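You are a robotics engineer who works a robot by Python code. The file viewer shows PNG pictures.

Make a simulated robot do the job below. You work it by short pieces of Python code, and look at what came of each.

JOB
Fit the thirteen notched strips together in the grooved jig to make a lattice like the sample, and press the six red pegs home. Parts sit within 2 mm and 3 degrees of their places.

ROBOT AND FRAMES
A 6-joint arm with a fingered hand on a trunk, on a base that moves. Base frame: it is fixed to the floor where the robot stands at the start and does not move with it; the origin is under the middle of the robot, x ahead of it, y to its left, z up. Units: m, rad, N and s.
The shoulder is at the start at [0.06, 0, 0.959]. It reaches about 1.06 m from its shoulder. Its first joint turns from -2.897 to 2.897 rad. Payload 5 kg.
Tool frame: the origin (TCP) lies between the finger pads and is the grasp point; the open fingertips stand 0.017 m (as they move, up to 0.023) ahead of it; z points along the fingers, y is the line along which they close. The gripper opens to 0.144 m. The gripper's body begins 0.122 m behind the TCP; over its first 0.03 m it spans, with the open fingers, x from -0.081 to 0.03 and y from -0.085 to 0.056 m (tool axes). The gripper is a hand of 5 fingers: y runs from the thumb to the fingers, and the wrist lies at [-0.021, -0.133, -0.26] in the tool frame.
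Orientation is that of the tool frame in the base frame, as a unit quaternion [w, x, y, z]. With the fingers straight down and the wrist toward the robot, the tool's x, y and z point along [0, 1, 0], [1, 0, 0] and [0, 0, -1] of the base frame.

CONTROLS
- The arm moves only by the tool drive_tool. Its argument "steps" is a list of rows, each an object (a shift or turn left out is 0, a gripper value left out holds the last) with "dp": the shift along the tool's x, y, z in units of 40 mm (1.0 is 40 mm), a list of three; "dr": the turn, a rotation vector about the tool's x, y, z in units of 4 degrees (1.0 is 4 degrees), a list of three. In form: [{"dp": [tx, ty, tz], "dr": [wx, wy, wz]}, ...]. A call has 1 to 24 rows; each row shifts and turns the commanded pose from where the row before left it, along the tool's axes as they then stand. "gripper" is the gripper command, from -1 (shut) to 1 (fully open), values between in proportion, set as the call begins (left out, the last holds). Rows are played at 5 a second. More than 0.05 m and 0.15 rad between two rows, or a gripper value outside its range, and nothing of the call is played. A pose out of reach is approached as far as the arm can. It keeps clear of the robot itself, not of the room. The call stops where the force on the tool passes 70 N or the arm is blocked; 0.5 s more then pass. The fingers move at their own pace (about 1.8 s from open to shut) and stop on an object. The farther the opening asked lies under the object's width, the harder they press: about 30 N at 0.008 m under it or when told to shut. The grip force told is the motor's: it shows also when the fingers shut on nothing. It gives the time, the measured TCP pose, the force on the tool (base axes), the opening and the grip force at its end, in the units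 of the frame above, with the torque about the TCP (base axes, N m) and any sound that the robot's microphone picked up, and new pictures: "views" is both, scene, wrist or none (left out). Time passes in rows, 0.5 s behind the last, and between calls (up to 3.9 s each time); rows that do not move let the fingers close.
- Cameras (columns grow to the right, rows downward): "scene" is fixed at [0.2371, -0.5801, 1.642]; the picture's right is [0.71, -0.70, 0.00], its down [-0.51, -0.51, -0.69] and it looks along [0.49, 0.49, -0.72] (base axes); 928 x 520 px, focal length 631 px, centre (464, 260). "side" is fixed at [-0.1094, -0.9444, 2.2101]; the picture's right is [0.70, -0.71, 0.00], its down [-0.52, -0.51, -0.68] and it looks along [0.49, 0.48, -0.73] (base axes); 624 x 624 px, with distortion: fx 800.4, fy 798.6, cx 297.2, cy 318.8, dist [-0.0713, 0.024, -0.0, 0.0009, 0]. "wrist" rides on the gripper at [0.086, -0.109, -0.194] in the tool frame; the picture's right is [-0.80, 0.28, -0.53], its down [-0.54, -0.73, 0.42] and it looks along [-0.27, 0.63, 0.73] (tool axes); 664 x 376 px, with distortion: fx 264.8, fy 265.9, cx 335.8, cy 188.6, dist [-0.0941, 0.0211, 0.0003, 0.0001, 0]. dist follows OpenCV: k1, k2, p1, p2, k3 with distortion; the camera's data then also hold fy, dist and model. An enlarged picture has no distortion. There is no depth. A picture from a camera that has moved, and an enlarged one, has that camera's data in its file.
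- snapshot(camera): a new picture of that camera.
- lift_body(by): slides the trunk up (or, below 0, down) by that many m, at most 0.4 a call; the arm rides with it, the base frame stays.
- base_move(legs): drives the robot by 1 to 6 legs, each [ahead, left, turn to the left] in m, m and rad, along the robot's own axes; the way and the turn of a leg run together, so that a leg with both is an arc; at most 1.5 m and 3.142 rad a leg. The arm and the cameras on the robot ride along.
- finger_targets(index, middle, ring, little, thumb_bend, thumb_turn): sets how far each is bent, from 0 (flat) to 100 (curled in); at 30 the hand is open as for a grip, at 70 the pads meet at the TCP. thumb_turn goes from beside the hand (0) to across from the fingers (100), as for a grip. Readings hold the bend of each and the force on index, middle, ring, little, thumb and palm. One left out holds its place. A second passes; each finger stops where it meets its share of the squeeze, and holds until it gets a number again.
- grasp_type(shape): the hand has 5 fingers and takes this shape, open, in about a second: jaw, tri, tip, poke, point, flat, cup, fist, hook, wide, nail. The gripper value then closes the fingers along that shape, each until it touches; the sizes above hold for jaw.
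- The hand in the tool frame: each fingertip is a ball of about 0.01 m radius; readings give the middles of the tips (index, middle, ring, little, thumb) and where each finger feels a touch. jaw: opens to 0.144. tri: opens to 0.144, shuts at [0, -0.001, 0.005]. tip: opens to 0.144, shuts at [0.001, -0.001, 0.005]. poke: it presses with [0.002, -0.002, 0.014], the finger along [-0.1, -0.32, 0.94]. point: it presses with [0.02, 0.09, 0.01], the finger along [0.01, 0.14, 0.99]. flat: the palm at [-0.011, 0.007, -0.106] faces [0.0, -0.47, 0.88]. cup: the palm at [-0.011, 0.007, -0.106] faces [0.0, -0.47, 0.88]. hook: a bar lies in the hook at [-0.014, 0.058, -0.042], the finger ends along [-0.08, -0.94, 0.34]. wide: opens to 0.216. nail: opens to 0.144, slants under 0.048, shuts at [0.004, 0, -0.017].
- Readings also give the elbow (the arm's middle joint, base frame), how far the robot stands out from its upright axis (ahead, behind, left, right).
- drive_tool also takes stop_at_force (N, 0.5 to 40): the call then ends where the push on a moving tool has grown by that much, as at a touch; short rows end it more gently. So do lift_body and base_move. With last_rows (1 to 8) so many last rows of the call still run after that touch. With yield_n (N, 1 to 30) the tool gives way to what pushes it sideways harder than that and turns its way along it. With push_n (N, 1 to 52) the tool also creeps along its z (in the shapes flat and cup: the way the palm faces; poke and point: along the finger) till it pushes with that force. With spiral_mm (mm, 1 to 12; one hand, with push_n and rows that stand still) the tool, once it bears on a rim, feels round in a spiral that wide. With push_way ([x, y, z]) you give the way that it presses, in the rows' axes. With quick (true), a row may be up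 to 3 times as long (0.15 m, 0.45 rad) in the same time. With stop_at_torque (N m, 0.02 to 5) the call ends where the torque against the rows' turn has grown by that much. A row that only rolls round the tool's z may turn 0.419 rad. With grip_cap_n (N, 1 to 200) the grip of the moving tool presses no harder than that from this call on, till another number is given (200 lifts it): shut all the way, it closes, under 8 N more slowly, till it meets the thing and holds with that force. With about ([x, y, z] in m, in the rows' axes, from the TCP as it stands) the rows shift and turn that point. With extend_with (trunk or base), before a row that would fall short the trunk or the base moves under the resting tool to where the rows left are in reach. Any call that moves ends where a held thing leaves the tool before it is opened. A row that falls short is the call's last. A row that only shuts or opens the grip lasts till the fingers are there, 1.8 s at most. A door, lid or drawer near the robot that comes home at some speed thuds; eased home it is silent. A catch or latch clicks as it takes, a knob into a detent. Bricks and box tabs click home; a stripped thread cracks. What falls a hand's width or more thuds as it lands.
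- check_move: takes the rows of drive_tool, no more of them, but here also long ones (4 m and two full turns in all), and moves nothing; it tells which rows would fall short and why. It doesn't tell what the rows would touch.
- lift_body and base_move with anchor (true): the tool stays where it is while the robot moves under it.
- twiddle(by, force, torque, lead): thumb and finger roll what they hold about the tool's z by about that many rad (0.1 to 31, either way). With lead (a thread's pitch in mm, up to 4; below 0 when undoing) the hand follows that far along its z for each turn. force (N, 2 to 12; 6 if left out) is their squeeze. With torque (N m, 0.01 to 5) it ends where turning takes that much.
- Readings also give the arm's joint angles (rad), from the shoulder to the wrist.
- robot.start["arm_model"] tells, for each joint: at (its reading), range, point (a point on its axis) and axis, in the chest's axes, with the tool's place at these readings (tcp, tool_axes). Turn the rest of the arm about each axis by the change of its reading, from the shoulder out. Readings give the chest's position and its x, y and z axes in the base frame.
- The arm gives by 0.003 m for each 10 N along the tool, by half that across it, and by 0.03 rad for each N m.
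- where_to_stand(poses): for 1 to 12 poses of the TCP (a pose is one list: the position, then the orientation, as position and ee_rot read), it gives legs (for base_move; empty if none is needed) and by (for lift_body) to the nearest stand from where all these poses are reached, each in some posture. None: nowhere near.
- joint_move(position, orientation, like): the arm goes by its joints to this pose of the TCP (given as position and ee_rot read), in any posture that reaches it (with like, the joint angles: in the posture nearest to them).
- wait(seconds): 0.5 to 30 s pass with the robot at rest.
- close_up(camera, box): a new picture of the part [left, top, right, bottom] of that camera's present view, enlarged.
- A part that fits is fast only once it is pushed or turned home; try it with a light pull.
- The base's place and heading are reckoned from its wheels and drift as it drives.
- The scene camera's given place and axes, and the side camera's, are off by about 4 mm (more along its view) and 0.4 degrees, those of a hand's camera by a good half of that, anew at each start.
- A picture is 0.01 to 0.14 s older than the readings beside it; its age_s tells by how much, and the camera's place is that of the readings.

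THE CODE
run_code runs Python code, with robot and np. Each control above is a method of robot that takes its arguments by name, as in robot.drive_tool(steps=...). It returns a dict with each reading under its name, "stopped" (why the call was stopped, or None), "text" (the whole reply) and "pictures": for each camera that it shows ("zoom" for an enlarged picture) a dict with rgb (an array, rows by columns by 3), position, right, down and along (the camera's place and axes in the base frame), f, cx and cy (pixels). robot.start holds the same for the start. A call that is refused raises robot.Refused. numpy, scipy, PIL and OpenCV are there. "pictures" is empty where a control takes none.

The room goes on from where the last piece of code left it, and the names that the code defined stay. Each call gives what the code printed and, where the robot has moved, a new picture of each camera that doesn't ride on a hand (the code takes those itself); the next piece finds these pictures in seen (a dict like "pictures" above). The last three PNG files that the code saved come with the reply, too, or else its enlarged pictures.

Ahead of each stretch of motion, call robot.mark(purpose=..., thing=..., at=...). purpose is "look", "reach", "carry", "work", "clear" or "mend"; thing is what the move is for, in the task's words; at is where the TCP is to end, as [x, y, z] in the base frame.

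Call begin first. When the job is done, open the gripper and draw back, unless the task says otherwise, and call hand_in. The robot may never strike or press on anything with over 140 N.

Request:
begin()

```text
The code runs in /workdir/runs/start0.
clock: 0.0
position: [0.3666, -0.3521, 1.0544]
ee_rot: [-0.001, 0.707, 0.707, 0.0]
contact_force: [0.3, -0.6, -1.1]
torque: [0.01, 0.04, -0.02]
opening: 0.1437
grasp_force: 0.1
shape: jaw
bend: [30.0, 30.0, 30.0, 30.0, 30.0, 97.0]
finger forces: [0.1, 0.1, 0.1, 0.1, 0.0, 0.1]
fingertips: [[0.0091, 0.0811, 0.0047], [-0.0163, 0.0827, 0.0069], [-0.0398, 0.0827, 0.0002], [-0.0614, 0.0793, -0.026], [-0.0004, -0.0828, 0.0029]]
joint angles: [1.136, -0.115, 0.0, 1.78, 0.192, 1.468, -1.695]
elbow: [0.0593, 0.0044, 1.3164]
trunk travel left (down, up): [-0.368, 0.222]
robot x, y, heading: [0.0027, 0.0009, -0.003]
stands out: [0.474, 0.319, 0.319, 0.44]
chest position: [0.0009, -0.0011, 0.9585]
chest axes: [[1.0, 0.0, -0.0001], [0.0, 1.0, 0.0004], [0.0001, -0.0004, 1.0]]
at 0 s; pictures: scene, side
```

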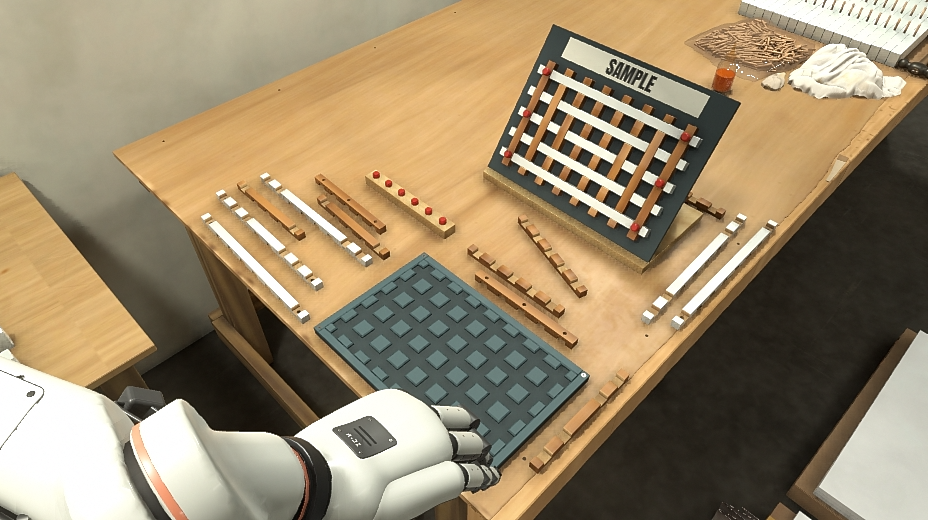

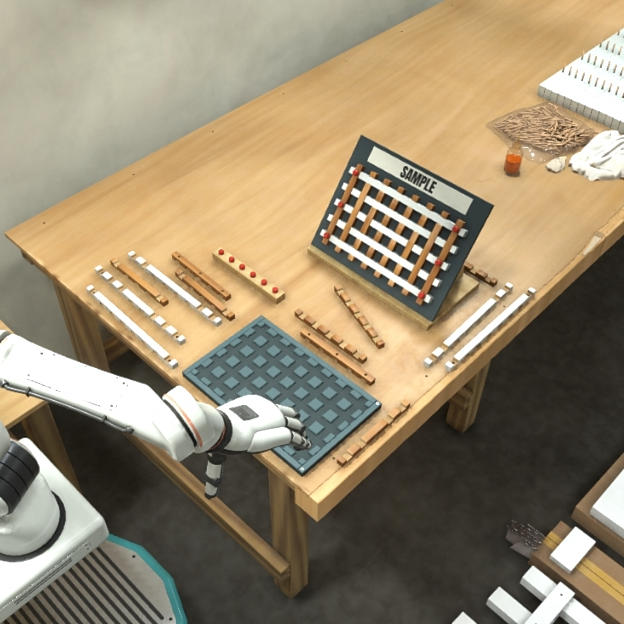

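```python
import json, os
print(robot.start.keys())
print(robot.start['arm_model'])
for k,v in robot.start['pictures'].items():
    print(k,{a:(b if a!='rgb' else b.shape) for a,b in v.items()})
r=robot.close_up(camera='scene',box=[480,20,750,270])
print({a:(b if a!='rgb' else b.shape) for a,b in r['pictures']['zoom'].items()})
print(r['text'])
r=robot.close_up(camera='scene',box=[190,160,410,330])
r=robot.close_up(camera='scene',box=[440,200,640,360])
```

```text
dict_keys(['stopped', 'text', 'clock', 'position', 'ee_rot', 'contact_force', 'torque', 'opening', 'grasp_force', 'shape', 'bend', 'finger forces', 'fingertips', 'joint angles', 'elbow', 'trunk travel left (down, up)', 'robot x, y, heading', 'stands out', 'chest position', 'chest axes', 'pictures', 'arm_model'])
{'at': [1.13586, -0.11502, 0.0, 1.78041, 0.19234, 1.46695, -1.69541], 'range': [[-2.86234, 2.86234], [-1.46608, 2.05949], [0.0, 0.0], [0.03491, 2.56563], [-2.86234, 2.86234], [-2.86234, 2.86234], [-3.00197, 3.00197]], 'point': [[0.0599, 0.0003, -0.1714], [0.0599, 0.0004, 0.0003], [0.0547, 0.0115, 0.1057], [0.0591, 0.0021, 0.3561], [0.1157, -0.1198, 0.3828], [0.2327, -0.3717, 0.3566], [0.2749, -0.3717, 0.3007]], 'axis': [[0.0001, -0.0004, -1.0], [0.9069, 0.4213, -0.0001], [0.0, 0.0, 0.0], [0.9069, 0.4213, -0.0001], [0.4194, -0.9029, -0.0939], [0.9872, -0.1076, 0.1178], [0.6019, -0.0004, -0.7986]], 'slides': [False, False, False, False, False, False, False], 'tcp': [0.3661, -0.3505, 0.0964], 'tool_axes': [[0.0001, 1.0, -0.0005], [1.0, -0.0001, 0.0001], [0.0001, -0.0005, -1.0]]}
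scene {'position': array([ 0.2371, -0.5801,  1.642 ]), 'right': array([ 0.7094, -0.7048,  0.    ]), 'down': array([-0.508 , -0.5114, -0.6932]), 'along': array([ 0.4885,  0.4917, -0.7208]), 'f': 630.9, 'cx': 464.0, 'cy': 260.0, 'age_s': 0.094, 'rgb': (520, 928, 3)}
wrist {'position': array([ 0.2565, -0.2648,  1.248 ]), 'right': array([ 0.2837, -0.7968,  0.5335]), 'down': array([-0.7261, -0.5419, -0.4233]), 'along': array([ 0.6264, -0.2673, -0.7323]), 'f': 264.8, 'cx': 335.8, 'cy': 188.6, 'fy': 265.9, 'dist': array([-0.0941,  0.0211,  0.0003,  0.0001,  0.    ]), 'model': 'radial', 'age_s': 0.05, 'rgb': (376, 664, 3)}
side {'position': array([-0.1094, -0.9444,  2.2101]), 'right': array([ 0.7014, -0.7127,  0.    ]), 'down': array([-0.52  , -0.5117, -0.6839]), 'along': array([ 0.4875,  0.4797, -0.7295]), 'f': 800.4, 'cx': 297.2, 'cy': 318.8, 'fy': 798.6, 'dist': array([-0.0713,  0.024 , -0.    ,  0.0009,  0.    ]), 'model': 'radial', 'age_s': 0.072, 'rgb': (624, 624, 3)}
{'position': array([ 0.2371, -0.5801,  1.642 ]), 'right': array([ 0.7094, -0.7048,  0.    ]), 'down': array([-0.508 , -0.5114, -0.6932]), 'along': array([ 0.4885,  0.4917, -0.7208]), 'f': 1312.2, 'cx': 149.9, 'cy': 499.2, 'age_s': 0.094, 'rgb': (520, 928, 3)}
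2.08 times; it has an f, cx and cy of its own
at 0 s; pictures: 002_zoom.png, 003_zoom.png, 004_zoom.png
```

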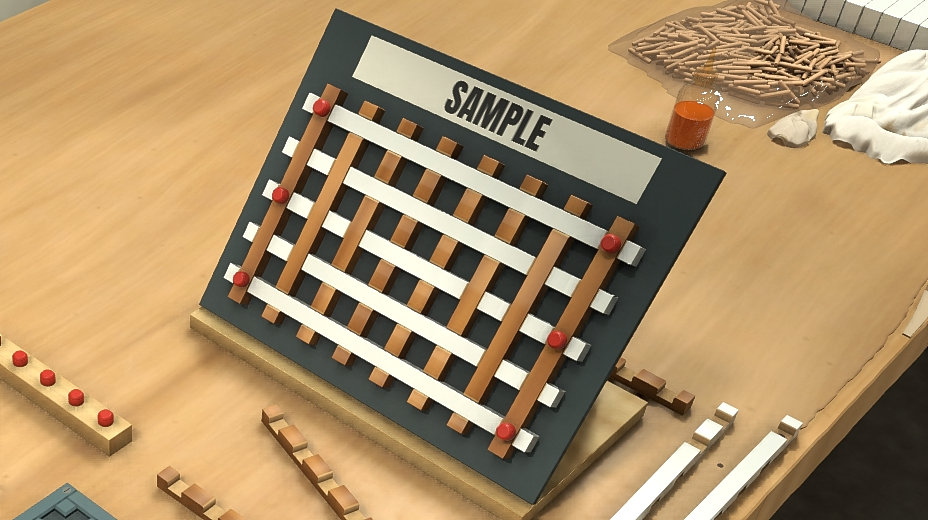

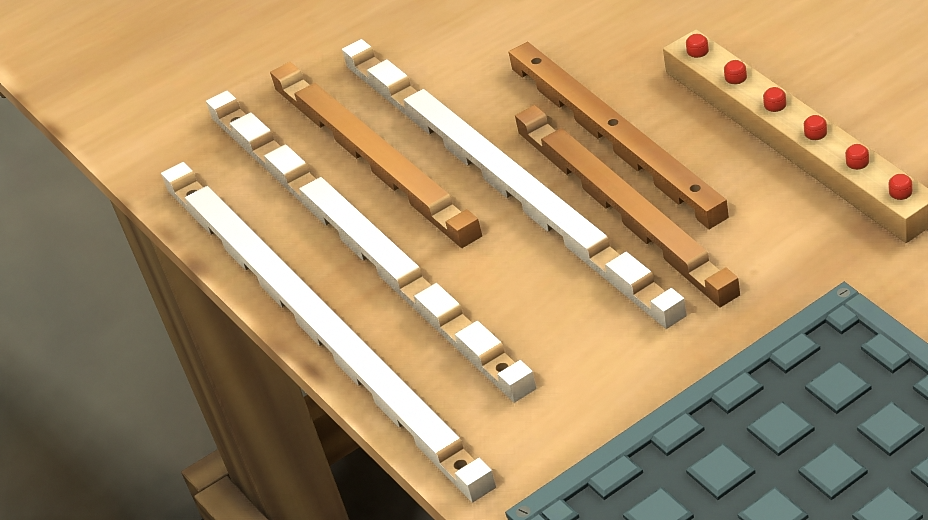

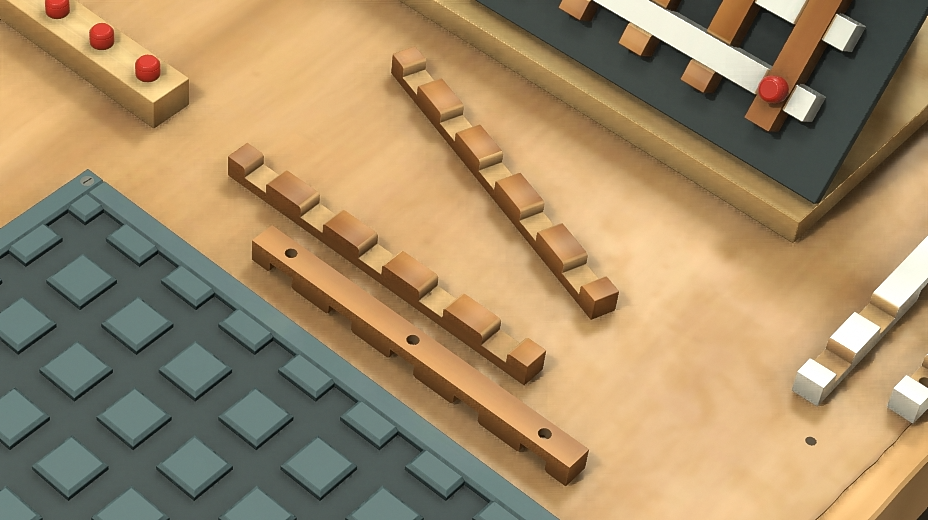

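```python
r=robot.close_up(camera='scene',box=[620,180,800,340])
r=robot.close_up(camera='scene',box=[480,350,680,490])
r=robot.close_up(camera='scene',box=[300,240,620,480])
```

```text
at 0 s; pictures: 005_zoom.png, 006_zoom.png, 007_zoom.png
```

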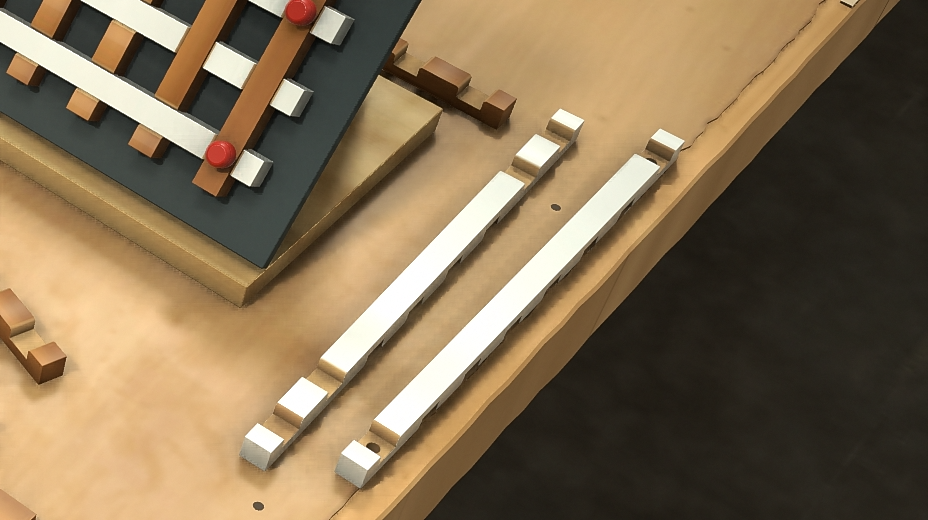

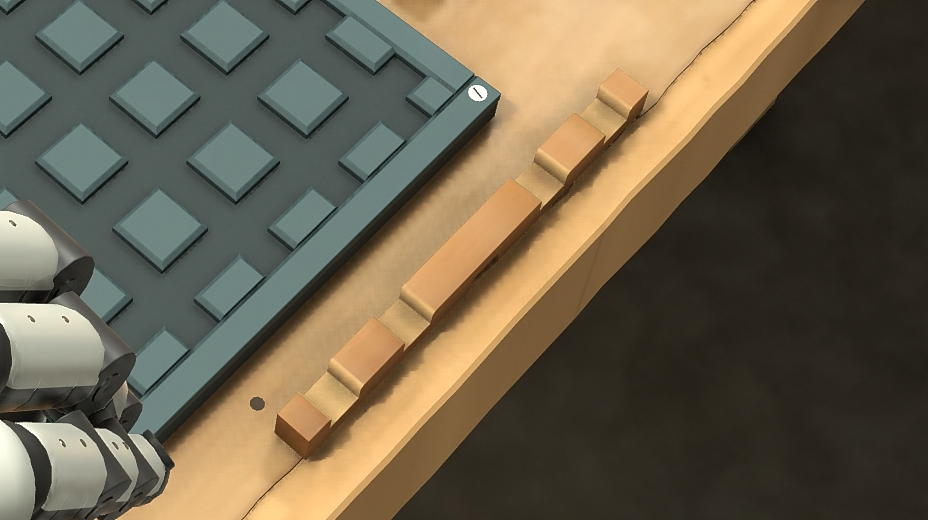

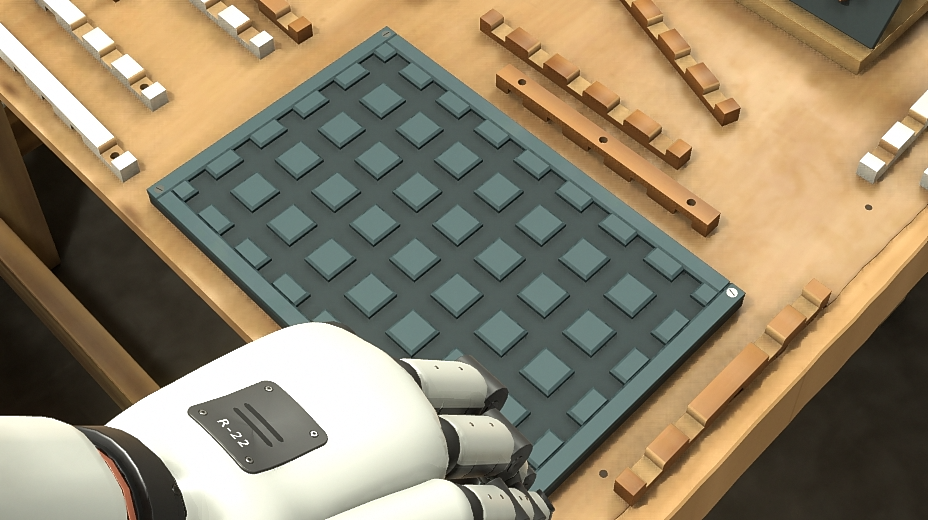

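```python
r=robot.close_up(camera='side',box=[410,240,550,380])
r=robot.close_up(camera='side',box=[170,290,430,490])
from PIL import Image
w=robot.snapshot(camera='wrist')
Image.fromarray(w['pictures']['wrist']['rgb']).resize((1328,752),Image.LANCZOS).save('w.png')
Image.fromarray(robot.close_up(camera='side',box=[410,240,550,380])['pictures']['zoom']['rgb']).save('s1.png')
Image.fromarray(robot.close_up(camera='side',box=[170,290,430,490])['pictures']['zoom']['rgb']).save('s2.png')
```

```text
at 0 s; pictures: w.png, s1.png, s2.png
```

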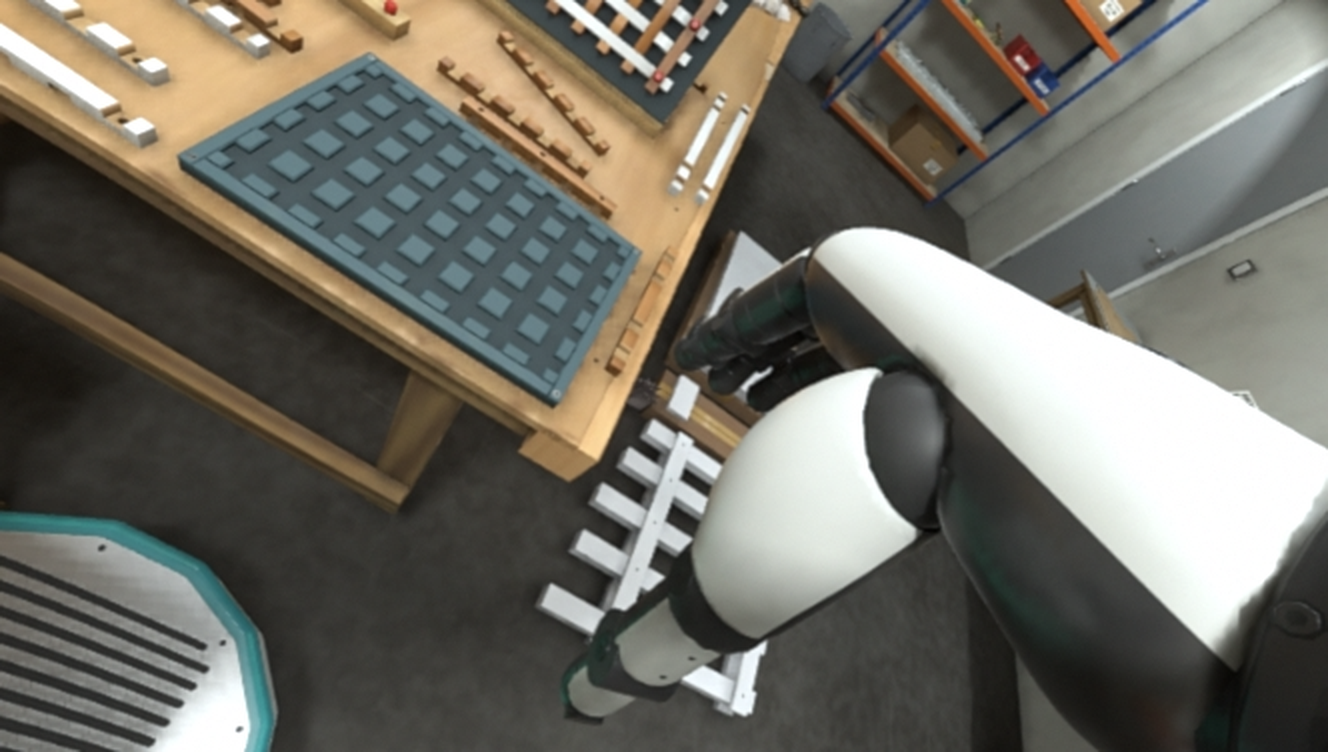

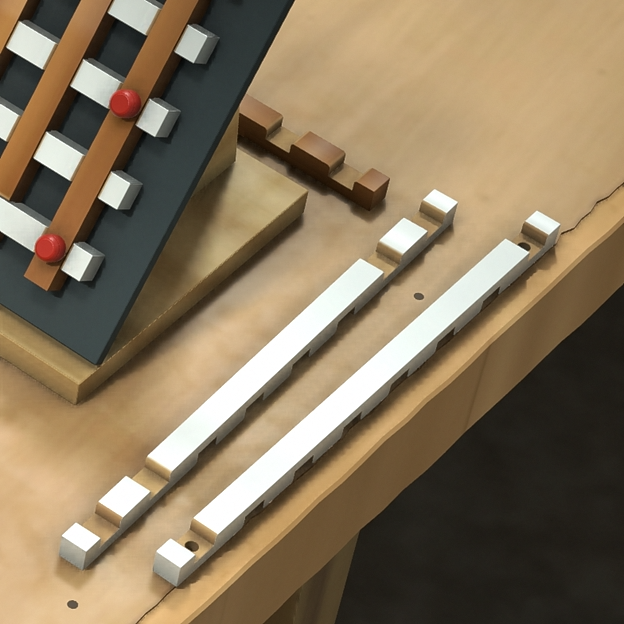

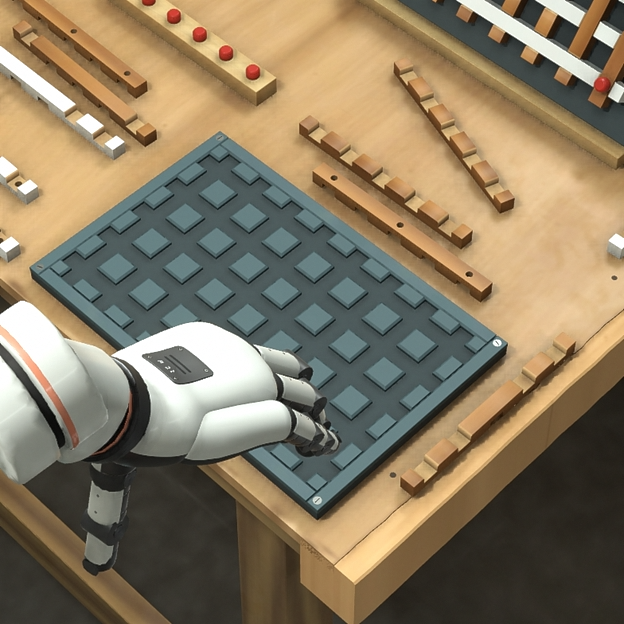

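```python
import cv2, pickle, time
from scipy.spatial.transform import Rotation as Rot
from scipy.optimize import least_squares
from PIL import Image, ImageDraw
np.set_printoptions(precision=4,suppress=True,linewidth=160)
def camR(c):
    M=np.array([c['right'],c['down'],c['along']],float)
    U,_,Vt=np.linalg.svd(M); return U@Vt
def proj(c,P):
    P=np.asarray(P,float); q=(P-np.asarray(c['position']))@camR(c).T
    x=q[...,0]/q[...,2]; y=q[...,1]/q[...,2]
    if c.get('dist') is not None:
        k1,k2,p1,p2,k3=c['dist']; r2=x*x+y*y; d=1+k1*r2+k2*r2*r2+k3*r2**3
        x,y=x*d+2*p1*x*y+p2*(r2+2*x*x), y*d+p1*(r2+2*y*y)+2*p2*x*y
    return np.stack([c['f']*x+c['cx'],c.get('fy',c['f'])*y+c['cy']],-1)
def ray(c,uv):
    uv=np.asarray(uv,float)
    x=(uv[...,0]-c['cx'])/c['f']; y=(uv[...,1]-c['cy'])/c.get('fy',c['f'])
    if c.get('dist') is not None:
        k1,k2,p1,p2,k3=c['dist']; x0,y0=x,y
        for _ in range(30):
            r2=x*x+y*y; d=1+k1*r2+k2*r2*r2+k3*r2**3
            x,y=(x0-2*p1*x*y-p2*(r2+2*x*x))/d,(y0-p1*(r2+2*y*y)-2*p2*x*y)/d
    d=np.stack([x,y,np.ones_like(x)],-1)@camR(c)
    return d/np.linalg.norm(d,axis=-1,keepdims=True)
def onz(c,uv,z):
    d=ray(c,uv); p=np.asarray(c['position']); t=(z-p[2])/d[...,2]
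    return p+d*t[...,None]
def tri(obs):
    A=np.zeros((3,3));b=np.zeros(3)
    for c,uv in obs:
        d=ray(c,uv);M=np.eye(3)-np.outer(d,d);A+=M;b+=M@np.asarray(c['position'])
    P=np.linalg.solve(A,b)
    return P,[np.linalg.norm(np.cross(P-np.asarray(c['position']),ray(c,uv))) for c,uv in obs]
def zoom(cam,box):
    return robot.close_up(camera=cam,box=[int(round(b)) for b in box])['pictures']['zoom']
def save(c,name):
    Image.fromarray(c['rgb'] if isinstance(c,dict) else c).save(name)
zs=zoom('scene',[300,240,620,480]); zd=zoom('side',[170,290,430,490]); zw=zoom('wrist',[80,15,340,215])
for z in (zs,zd,zw): print({a:(b if a!='rgb' else b.shape) for a,b in z.items()})
save(zw,'a.png')
```

```text
{'position': array([ 0.2371, -0.5801,  1.642 ]), 'right': array([ 0.7094, -0.7048,  0.    ]), 'down': array([-0.508 , -0.5114, -0.6932]), 'along': array([ 0.4885,  0.4917, -0.7208]), 'f': 1366.9, 'cx': 472.7, 'cy': 43.3, 'age_s': 0.094, 'rgb': (520, 928, 3)}
{'position': array([-0.1094, -0.9444,  2.2101]), 'right': array([ 0.7014, -0.7127,  0.    ]), 'down': array([-0.52  , -0.5117, -0.6839]), 'along': array([ 0.4875,  0.4797, -0.7295]), 'f': 1911.0, 'cx': 305.4, 'cy': 140.5, 'age_s': 0.072, 'rgb': (624, 624, 3)}
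{'position': array([ 0.2565, -0.2648,  1.248 ]), 'right': array([ 0.2837, -0.7968,  0.5335]), 'down': array([-0.7261, -0.5419, -0.4233]), 'along': array([ 0.6264, -0.2673, -0.7323]), 'f': 452.3, 'cx': 570.8, 'cy': 328.0, 'age_s': 0.05, 'rgb': (377, 664, 3)}
at 0 s; pictures: a.png
```

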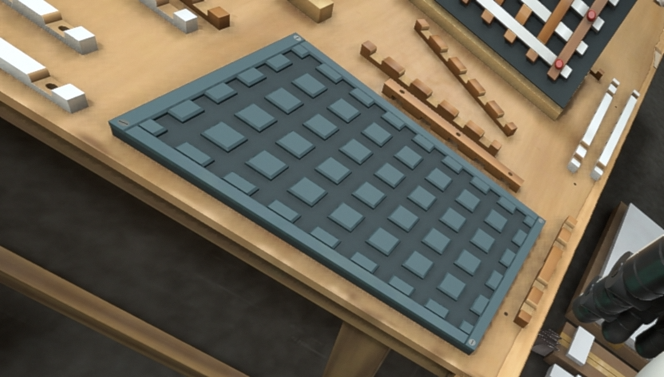

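```python
S={'fl':[(zs,(386.5,34)),(zd,(221,137)),(zw,(297,38))],
'nl':[(zs,(159,189)),(zd,(39,269)),(zw,(122,122))],
'fr':[(zs,(733,292.5)),(zd,(497,343)),(zw,(539,220))],
'nr':[(zd,(317,500)),(zw,(471,341))]}
for k,o in S.items():
    print(k,tri(o))
    if len(o)==3: print('  ',tri([o[0],o[2]])[0],tri([o[1],o[2]])[0],tri([o[0],o[1]])[0])
```

```text
fl (array([0.7576, 0.0385, 0.8198]), [np.float64(0.0065871170314998), np.float64(0.008144069239544593), np.float64(0.003323970271933151)])
   [0.7434 0.0318 0.8323] [0.7749 0.0489 0.8043] [ 0.6182 -0.1253  1.0419]
nl (array([0.511 , 0.019 , 0.8467]), [np.float64(0.002112697336609732), np.float64(0.006349921453937072), np.float64(0.004911292919297797)])
   [0.5099 0.0227 0.8456] [0.5311 0.0437 0.8116] [ 0.4878 -0.0271  0.9062]
fr (array([ 0.7685, -0.3203,  0.8048]), [np.float64(0.0060427444818462895), np.float64(0.004747775369599122), np.float64(0.003544330729691792)])
   [ 0.7582 -0.3196  0.8149] [ 0.7761 -0.3205  0.8003] [ 0.7994 -0.302   0.7526]
nr (array([ 0.5389, -0.3207,  0.7987]), [np.float64(0.000451040446234973), np.float64(0.00045104044623482263)])
at 0 s; pictures: none, as the robot has not moved
```

```python
BASE={k:{a:b for a,b in v.items() if a!='rgb'} for k,v in robot.start['pictures'].items()}
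SZ={'scene':(928,520),'side':(624,624),'wrist':(664,376)}
def mosaic(cam,box,k=6,base=None):
    """pinhole picture, k times enlarged, of box (in undistorted px)"""
    b=base or BASE[cam]; W,H=SZ[cam]
    tw,th=W/k,H/k
    l,t,r,bt=box
    out=dict(position=b['position'],right=b['right'],down=b['down'],along=b['along'],f=b['f']*k,cx=(b['cx']-l)*k,cy=(b['cy']-t)*k,cam=cam)
    ow,oh=int((r-l)*k),int((bt-t)*k)
    acc=np.zeros((oh,ow,3),np.float32); wt=np.zeros((oh,ow),np.float32)
    nx=max(1,int(np.ceil((r-l-tw*0.1)/(tw*0.88)))); ny=max(1,int(np.ceil((bt-t-th*0.1)/(th*0.88))))
    xs=np.linspace(l-2,r+2-tw,nx) if nx>1 else [(l+r-tw)/2]
    ys=np.linspace(t-2,bt+2-th,ny) if ny>1 else [(t+bt-th)/2]
    for x in xs:
        for y in ys:
            x=min(max(x,0),W-tw); y=min(max(y,0),H-th)
            z=zoom(cam,[x,y,x+tw,y+th])
            s=out['f']/z['f']; sy=out['f']/z.get('fy',z['f'])
            M=np.array([[s,0,out['cx']-s*z['cx']],[0,sy,out['cy']-sy*z['cy']]])
            h,w=z['rgb'].shape[:2]
            m=np.minimum.outer(np.minimum(np.arange(h),np.arange(h)[::-1]),np.minimum(np.arange(w),np.arange(w)[::-1])).astype(np.float32)
            m=np.clip(m/20,0,1)**2
            im=cv2.warpAffine(z['rgb'].astype(np.float32),M,(ow,oh),flags=cv2.INTER_LINEAR); mm=cv2.warpAffine(m,M,(ow,oh))
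            acc+=im*mm[...,None]; wt+=mm
            for a in ('position','right','down','along'): out[a]=z[a]
    out['rgb']=(acc/np.maximum(wt,1e-6)[...,None]).clip(0,255).astype(np.uint8)
    return out
def ortho(c,xr,yr,z,res=0.0005):
    # up = +x, left = +y
    xs=np.arange(xr[1],xr[0],-res); ys=np.arange(yr[1],yr[0],-res)
    X,Y=np.meshgrid(xs,ys,indexing='ij')
    uv=proj(c,np.stack([X,Y,np.full_like(X,z)],-1)).astype(np.float32)
    return cv2.remap(c['rgb'],uv[...,0],uv[...,1],cv2.INTER_LINEAR)
t=time.time()
M0=mosaic('scene',[180,10,800,500]); D0=mosaic('side',[70,130,550,490])
print(time.time()-t)
W0=mosaic('wrist',[-20,-20,400,220],k=4,base=BASE['wrist'])
pickle.dump((M0,D0,W0),open('m0.pkl','wb'))
save(ortho(M0,(0.45,1.25),(-0.45,0.45),0.825,0.0007),'a.png')
save(W0,'b.png')
```

```text
341.1378364562988
at 0 s; pictures: a.png, b.png
```

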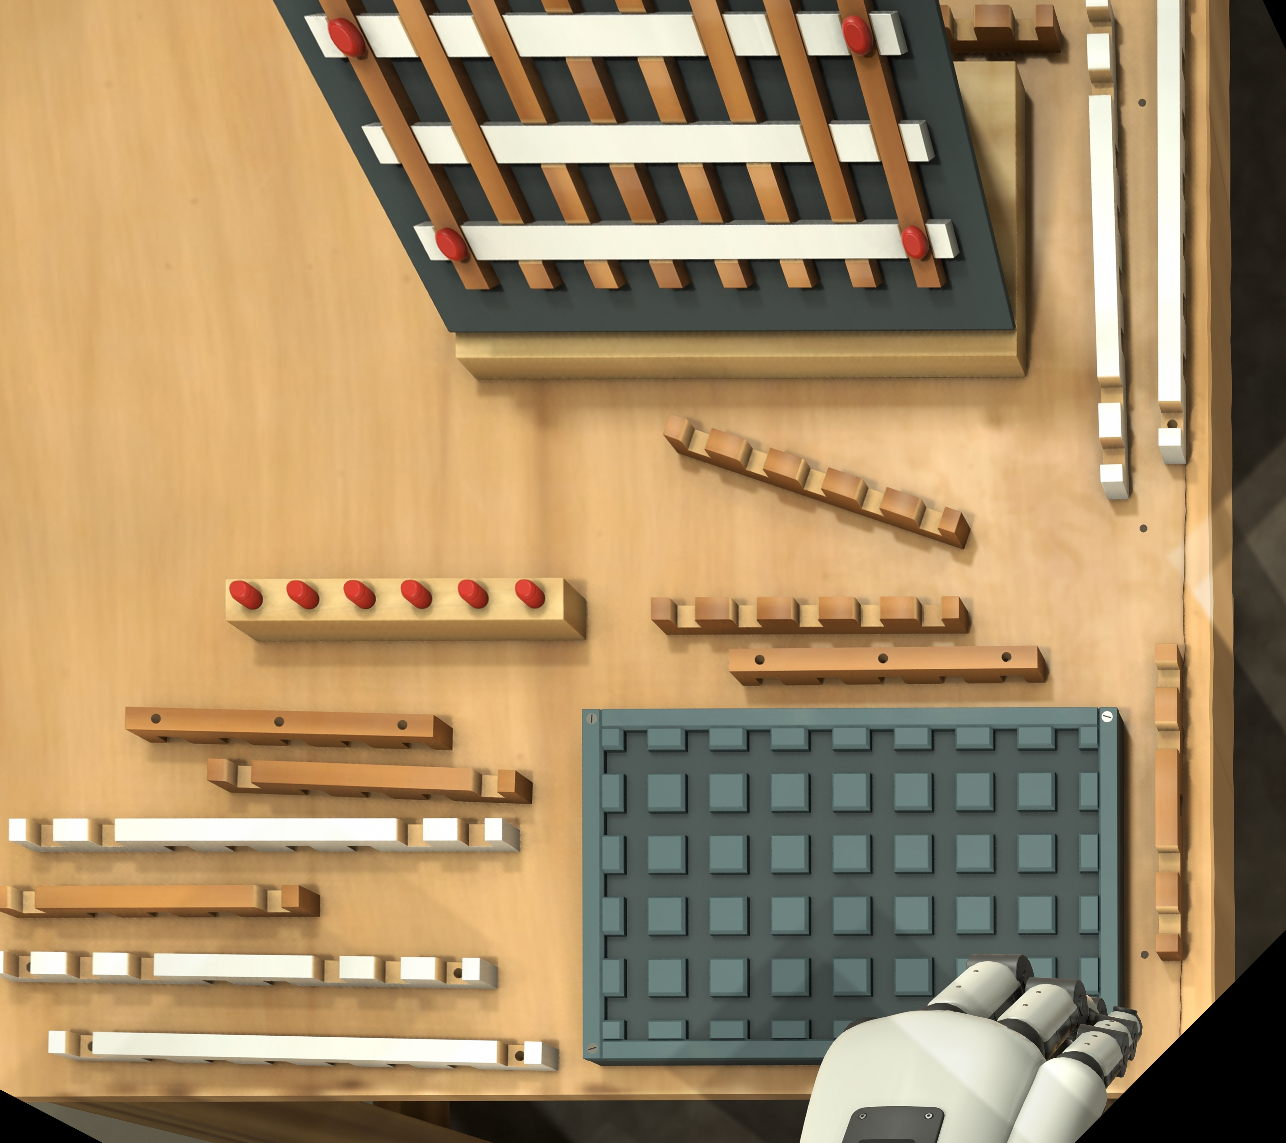

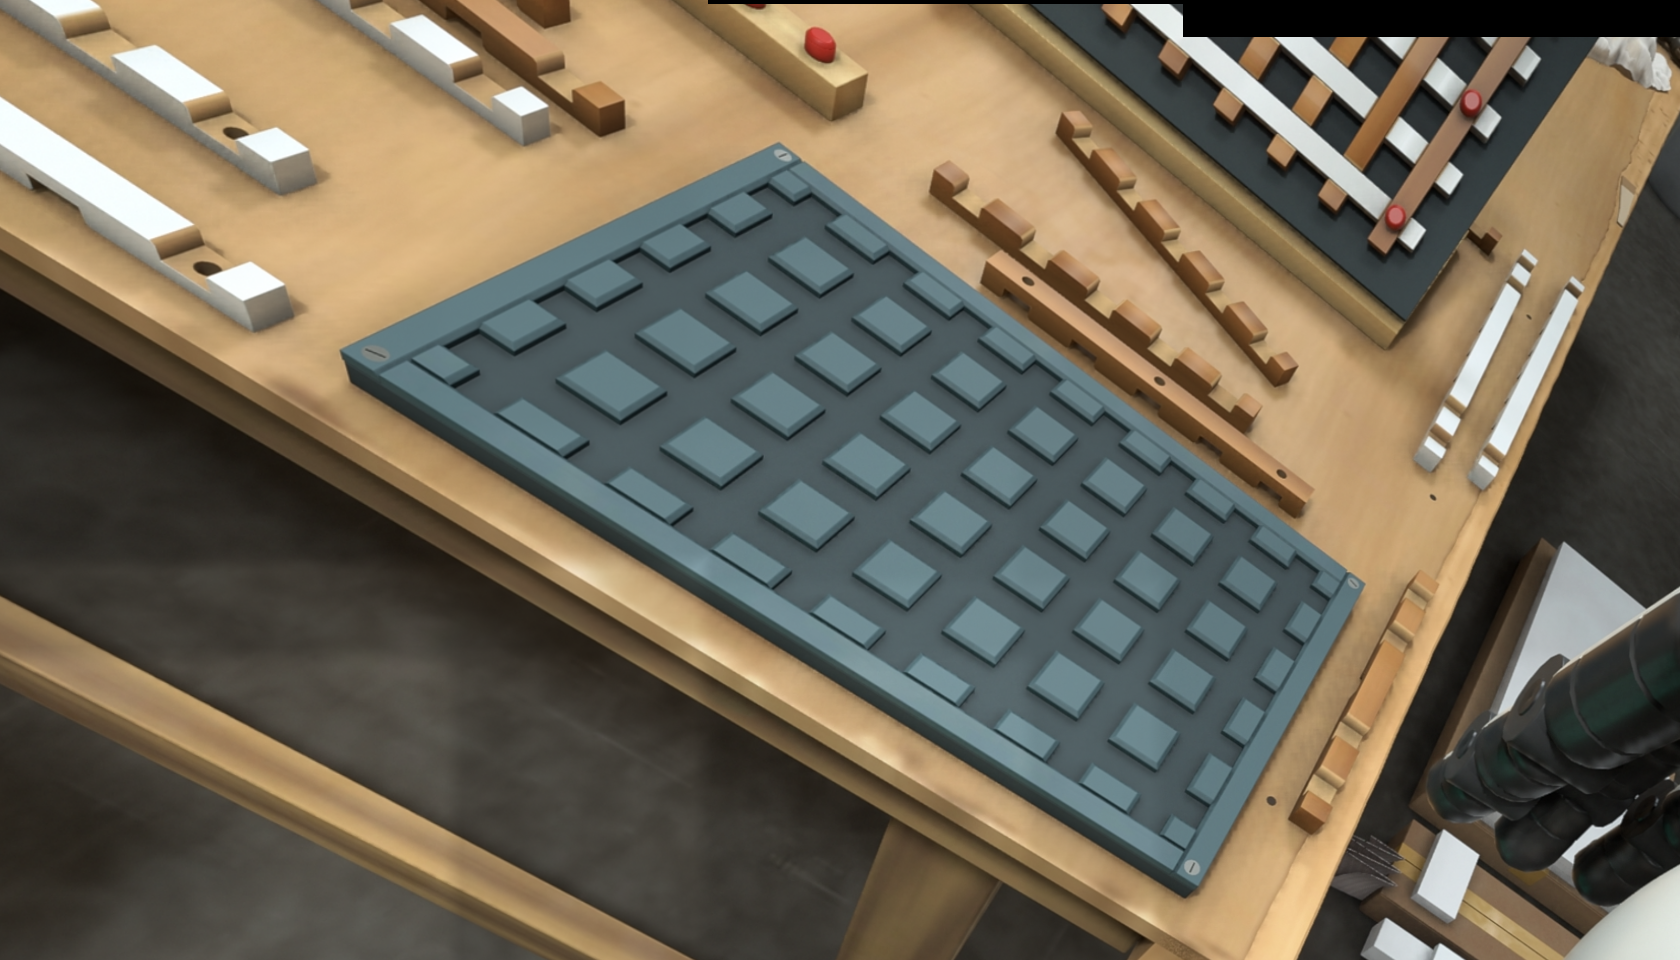

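```python
ims=[ortho(c,(0.48,0.81),(-0.38,0.10),0.81,0.0005) for c in (M0,D0,W0)]
save(ims[0],'a.png');save(ims[1],'b.png');save(ims[2],'c.png')
print(os.cpu_count())
```

```text
2
at 0 s; pictures: a.png, b.png, c.png
```

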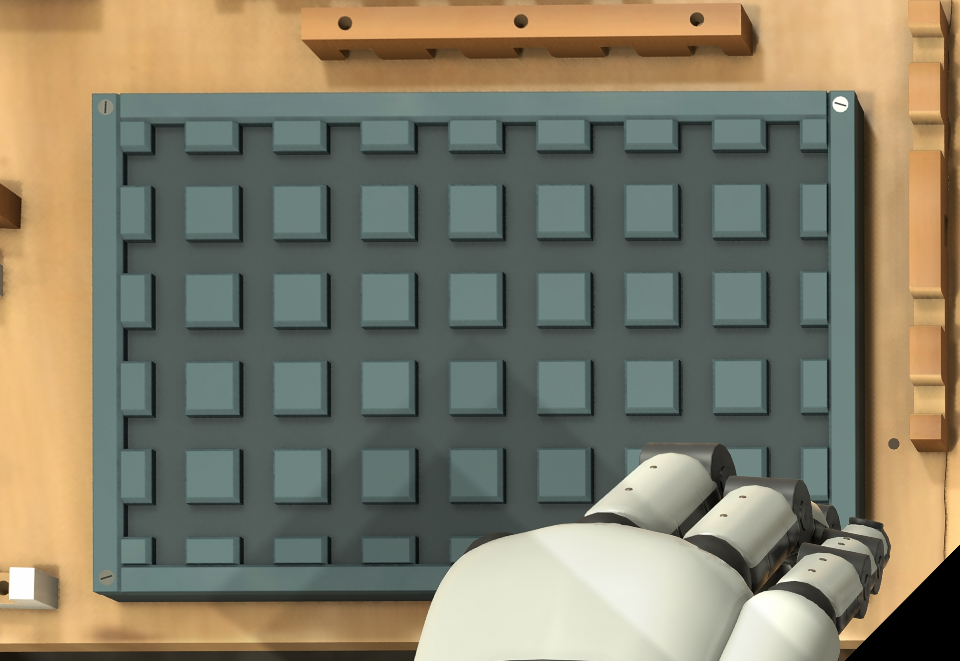

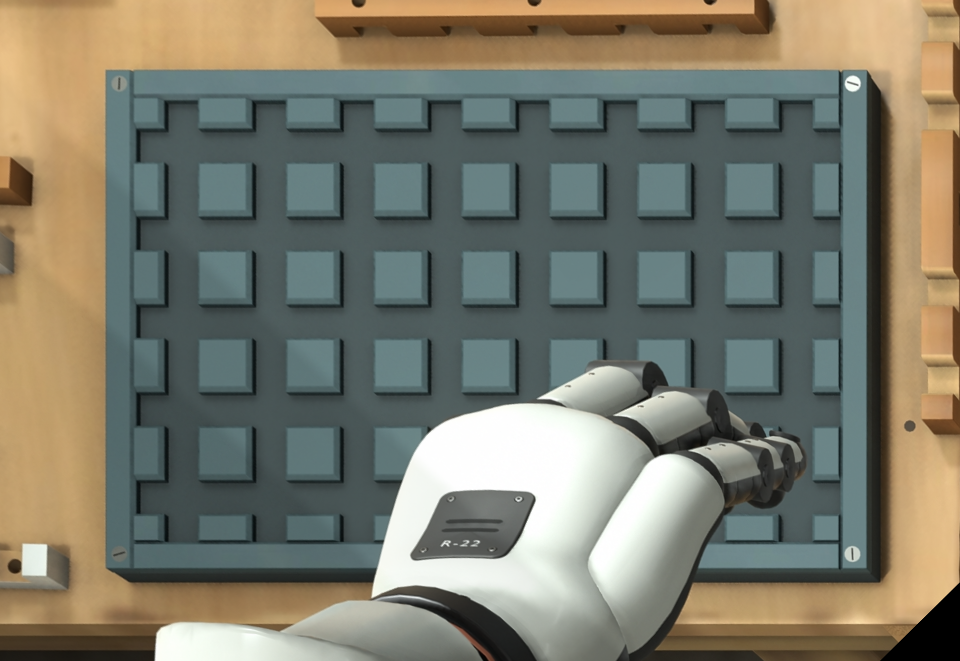

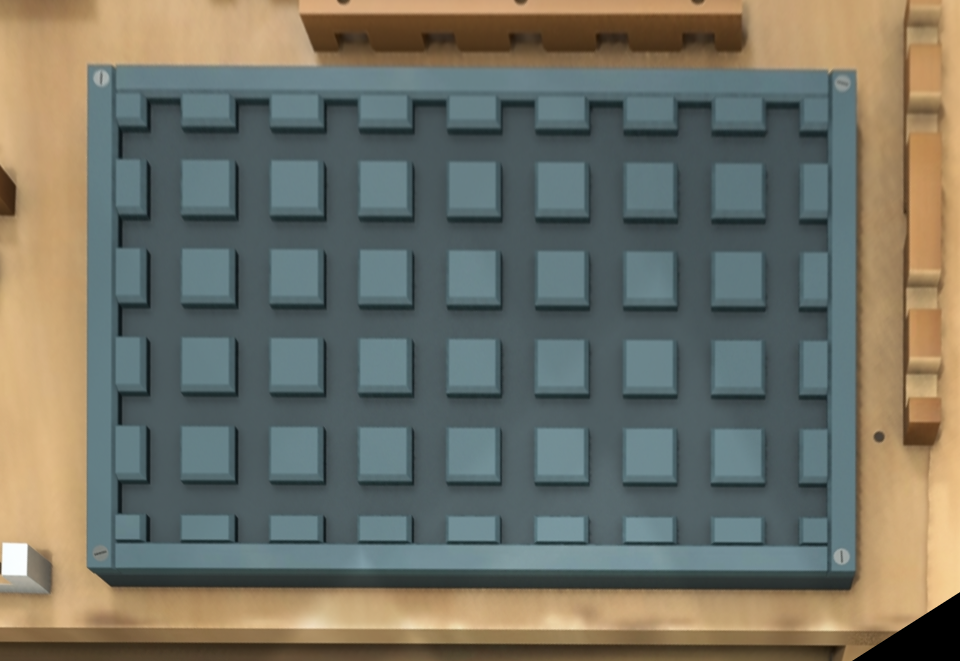

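```python
P0=robot.start['pictures']
def grid(im,xr,yr,res,step=0.1):
    im=im.copy()
    for x in np.arange(np.ceil(xr[0]/step)*step,xr[1],step):
        v=int(round((xr[1]-x)/res)); cv2.line(im,(0,v),(im.shape[1],v),(0,255,255),1); cv2.putText(im,'%.2f'%x,(2,v-2),0,0.4,(255,255,0),1)
    for y in np.arange(np.ceil(yr[0]/step)*step,yr[1],step):
        u=int(round((yr[1]-y)/res)); cv2.line(im,(u,0),(u,im.shape[0]),(0,255,255),1); cv2.putText(im,'%.2f'%y,(u+2,12),0,0.4,(255,255,0),1)
    return im
def ortho_s(c,xr,yr,z,res):
    im=ortho(c,xr,yr,z,res)
    xs=np.arange(xr[1],xr[0],-res); ys=np.arange(yr[1],yr[0],-res)
    X,Y=np.meshgrid(xs,ys,indexing='ij'); P=np.stack([X,Y,np.full_like(X,z)],-1)
    q=(P-c['position'])@camR(c).T
    im[(q[...,2]<0.01)|(np.hypot(q[...,0],q[...,1])>1.9*q[...,2])]=0
    return im
xr=(-0.4,2.0);yr=(-1.6,0.8)
for n,k in zip('abc',('scene','side','wrist')):
    im=ortho_s(P0[k],xr,yr,0.0,0.0025)
    im=(255*(im/255.)**0.6).astype(np.uint8)
    save(grid(im,xr,yr,0.0025,0.2),n+'.png')
```

```text
at 0 s; pictures: a.png, b.png, c.png
```

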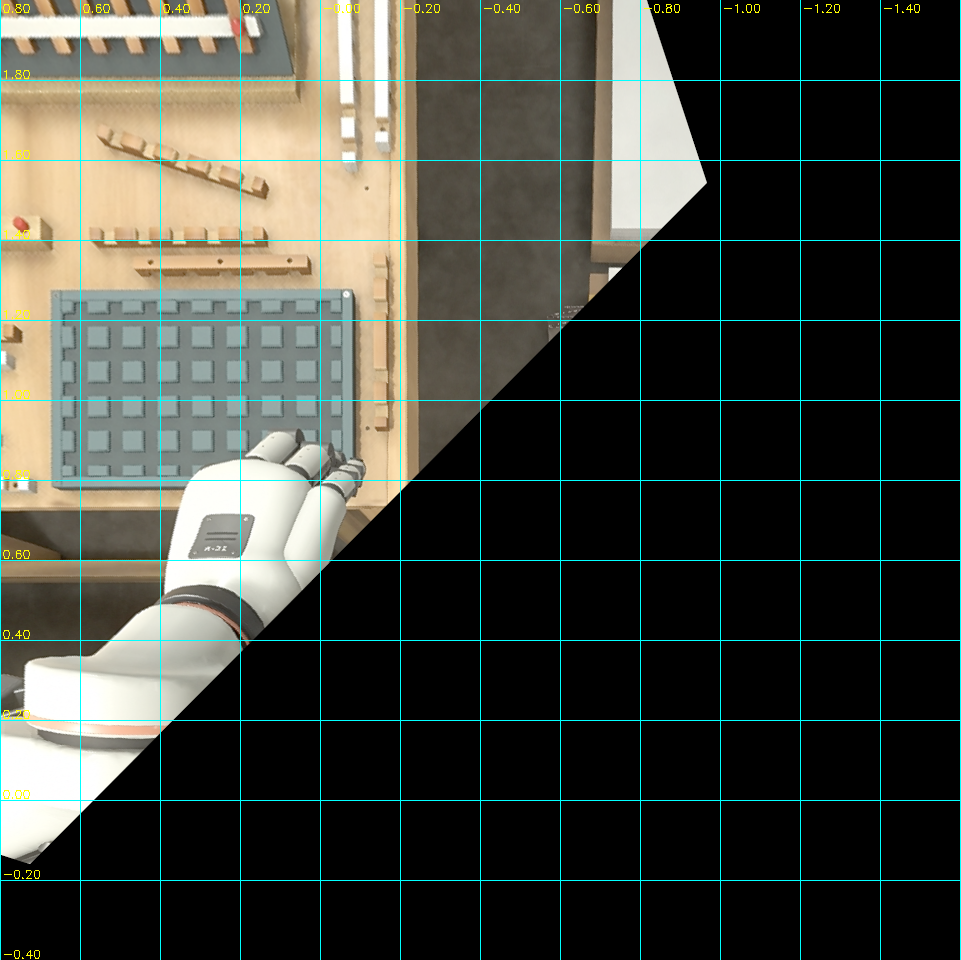

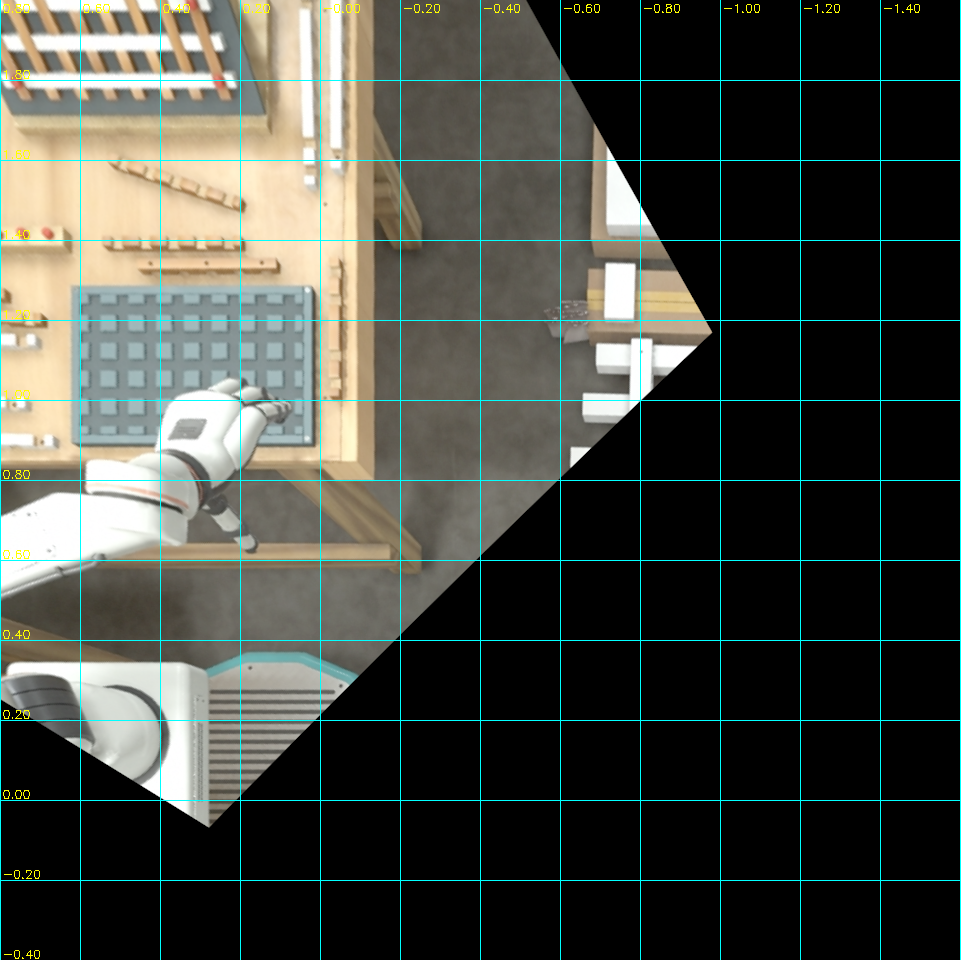

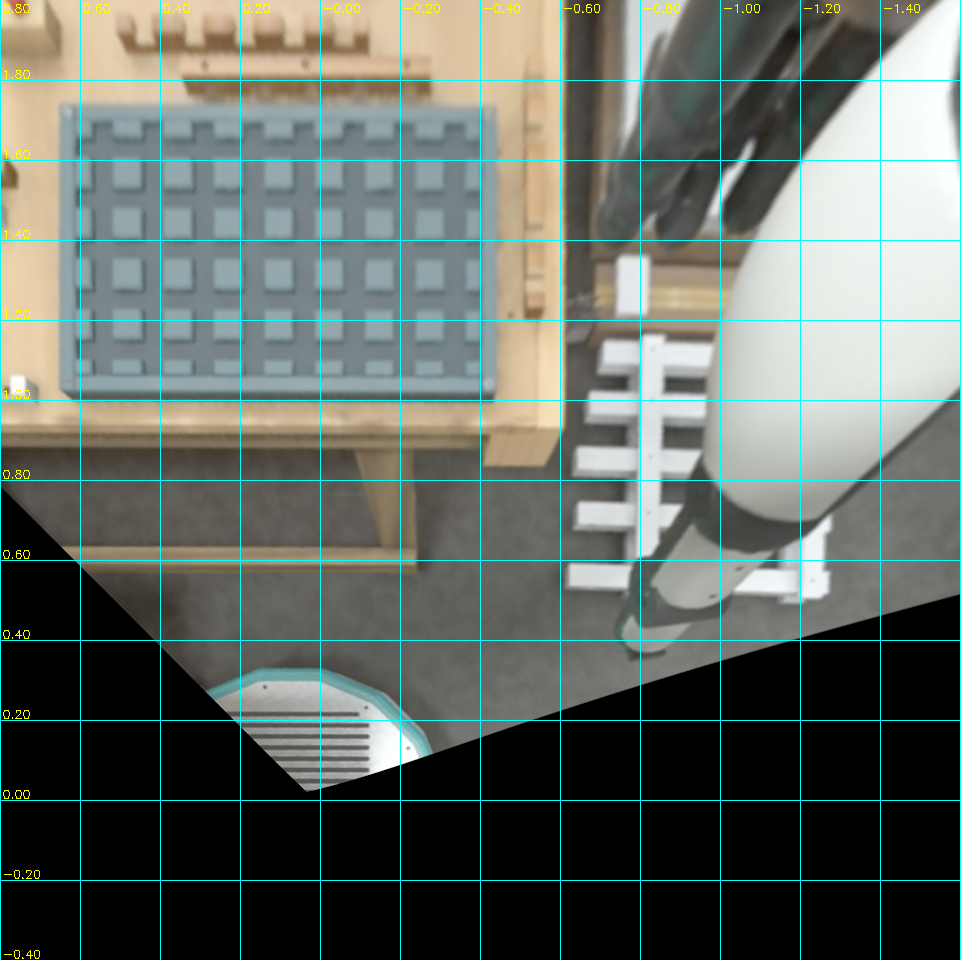

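```python
def o2w(u,v,xr,yr,res,z): return np.array([xr[1]-v*res,yr[1]-u*res,z])
def w2o(P,xr,yr,res): return np.array([(yr[1]-P[1])/res,(xr[1]-P[0])/res])
# show one block, strongly enlarged, in each camera
xr=(0.62,0.74);yr=(-0.10,0.06)
ims=[ortho(c,xr,yr,0.81,0.00015) for c in (M0,D0,W0)]
def st(im):
    g=im.astype(np.float32); lo,hi=np.percentile(g,1),np.percentile(g,90); return ((g-lo)/(hi-lo)*230).clip(0,255).astype(np.uint8)
for n,i in zip('abc',ims): save(st(i),n+'.png')
```

```text
at 0 s; pictures: a.png, b.png, c.png
```

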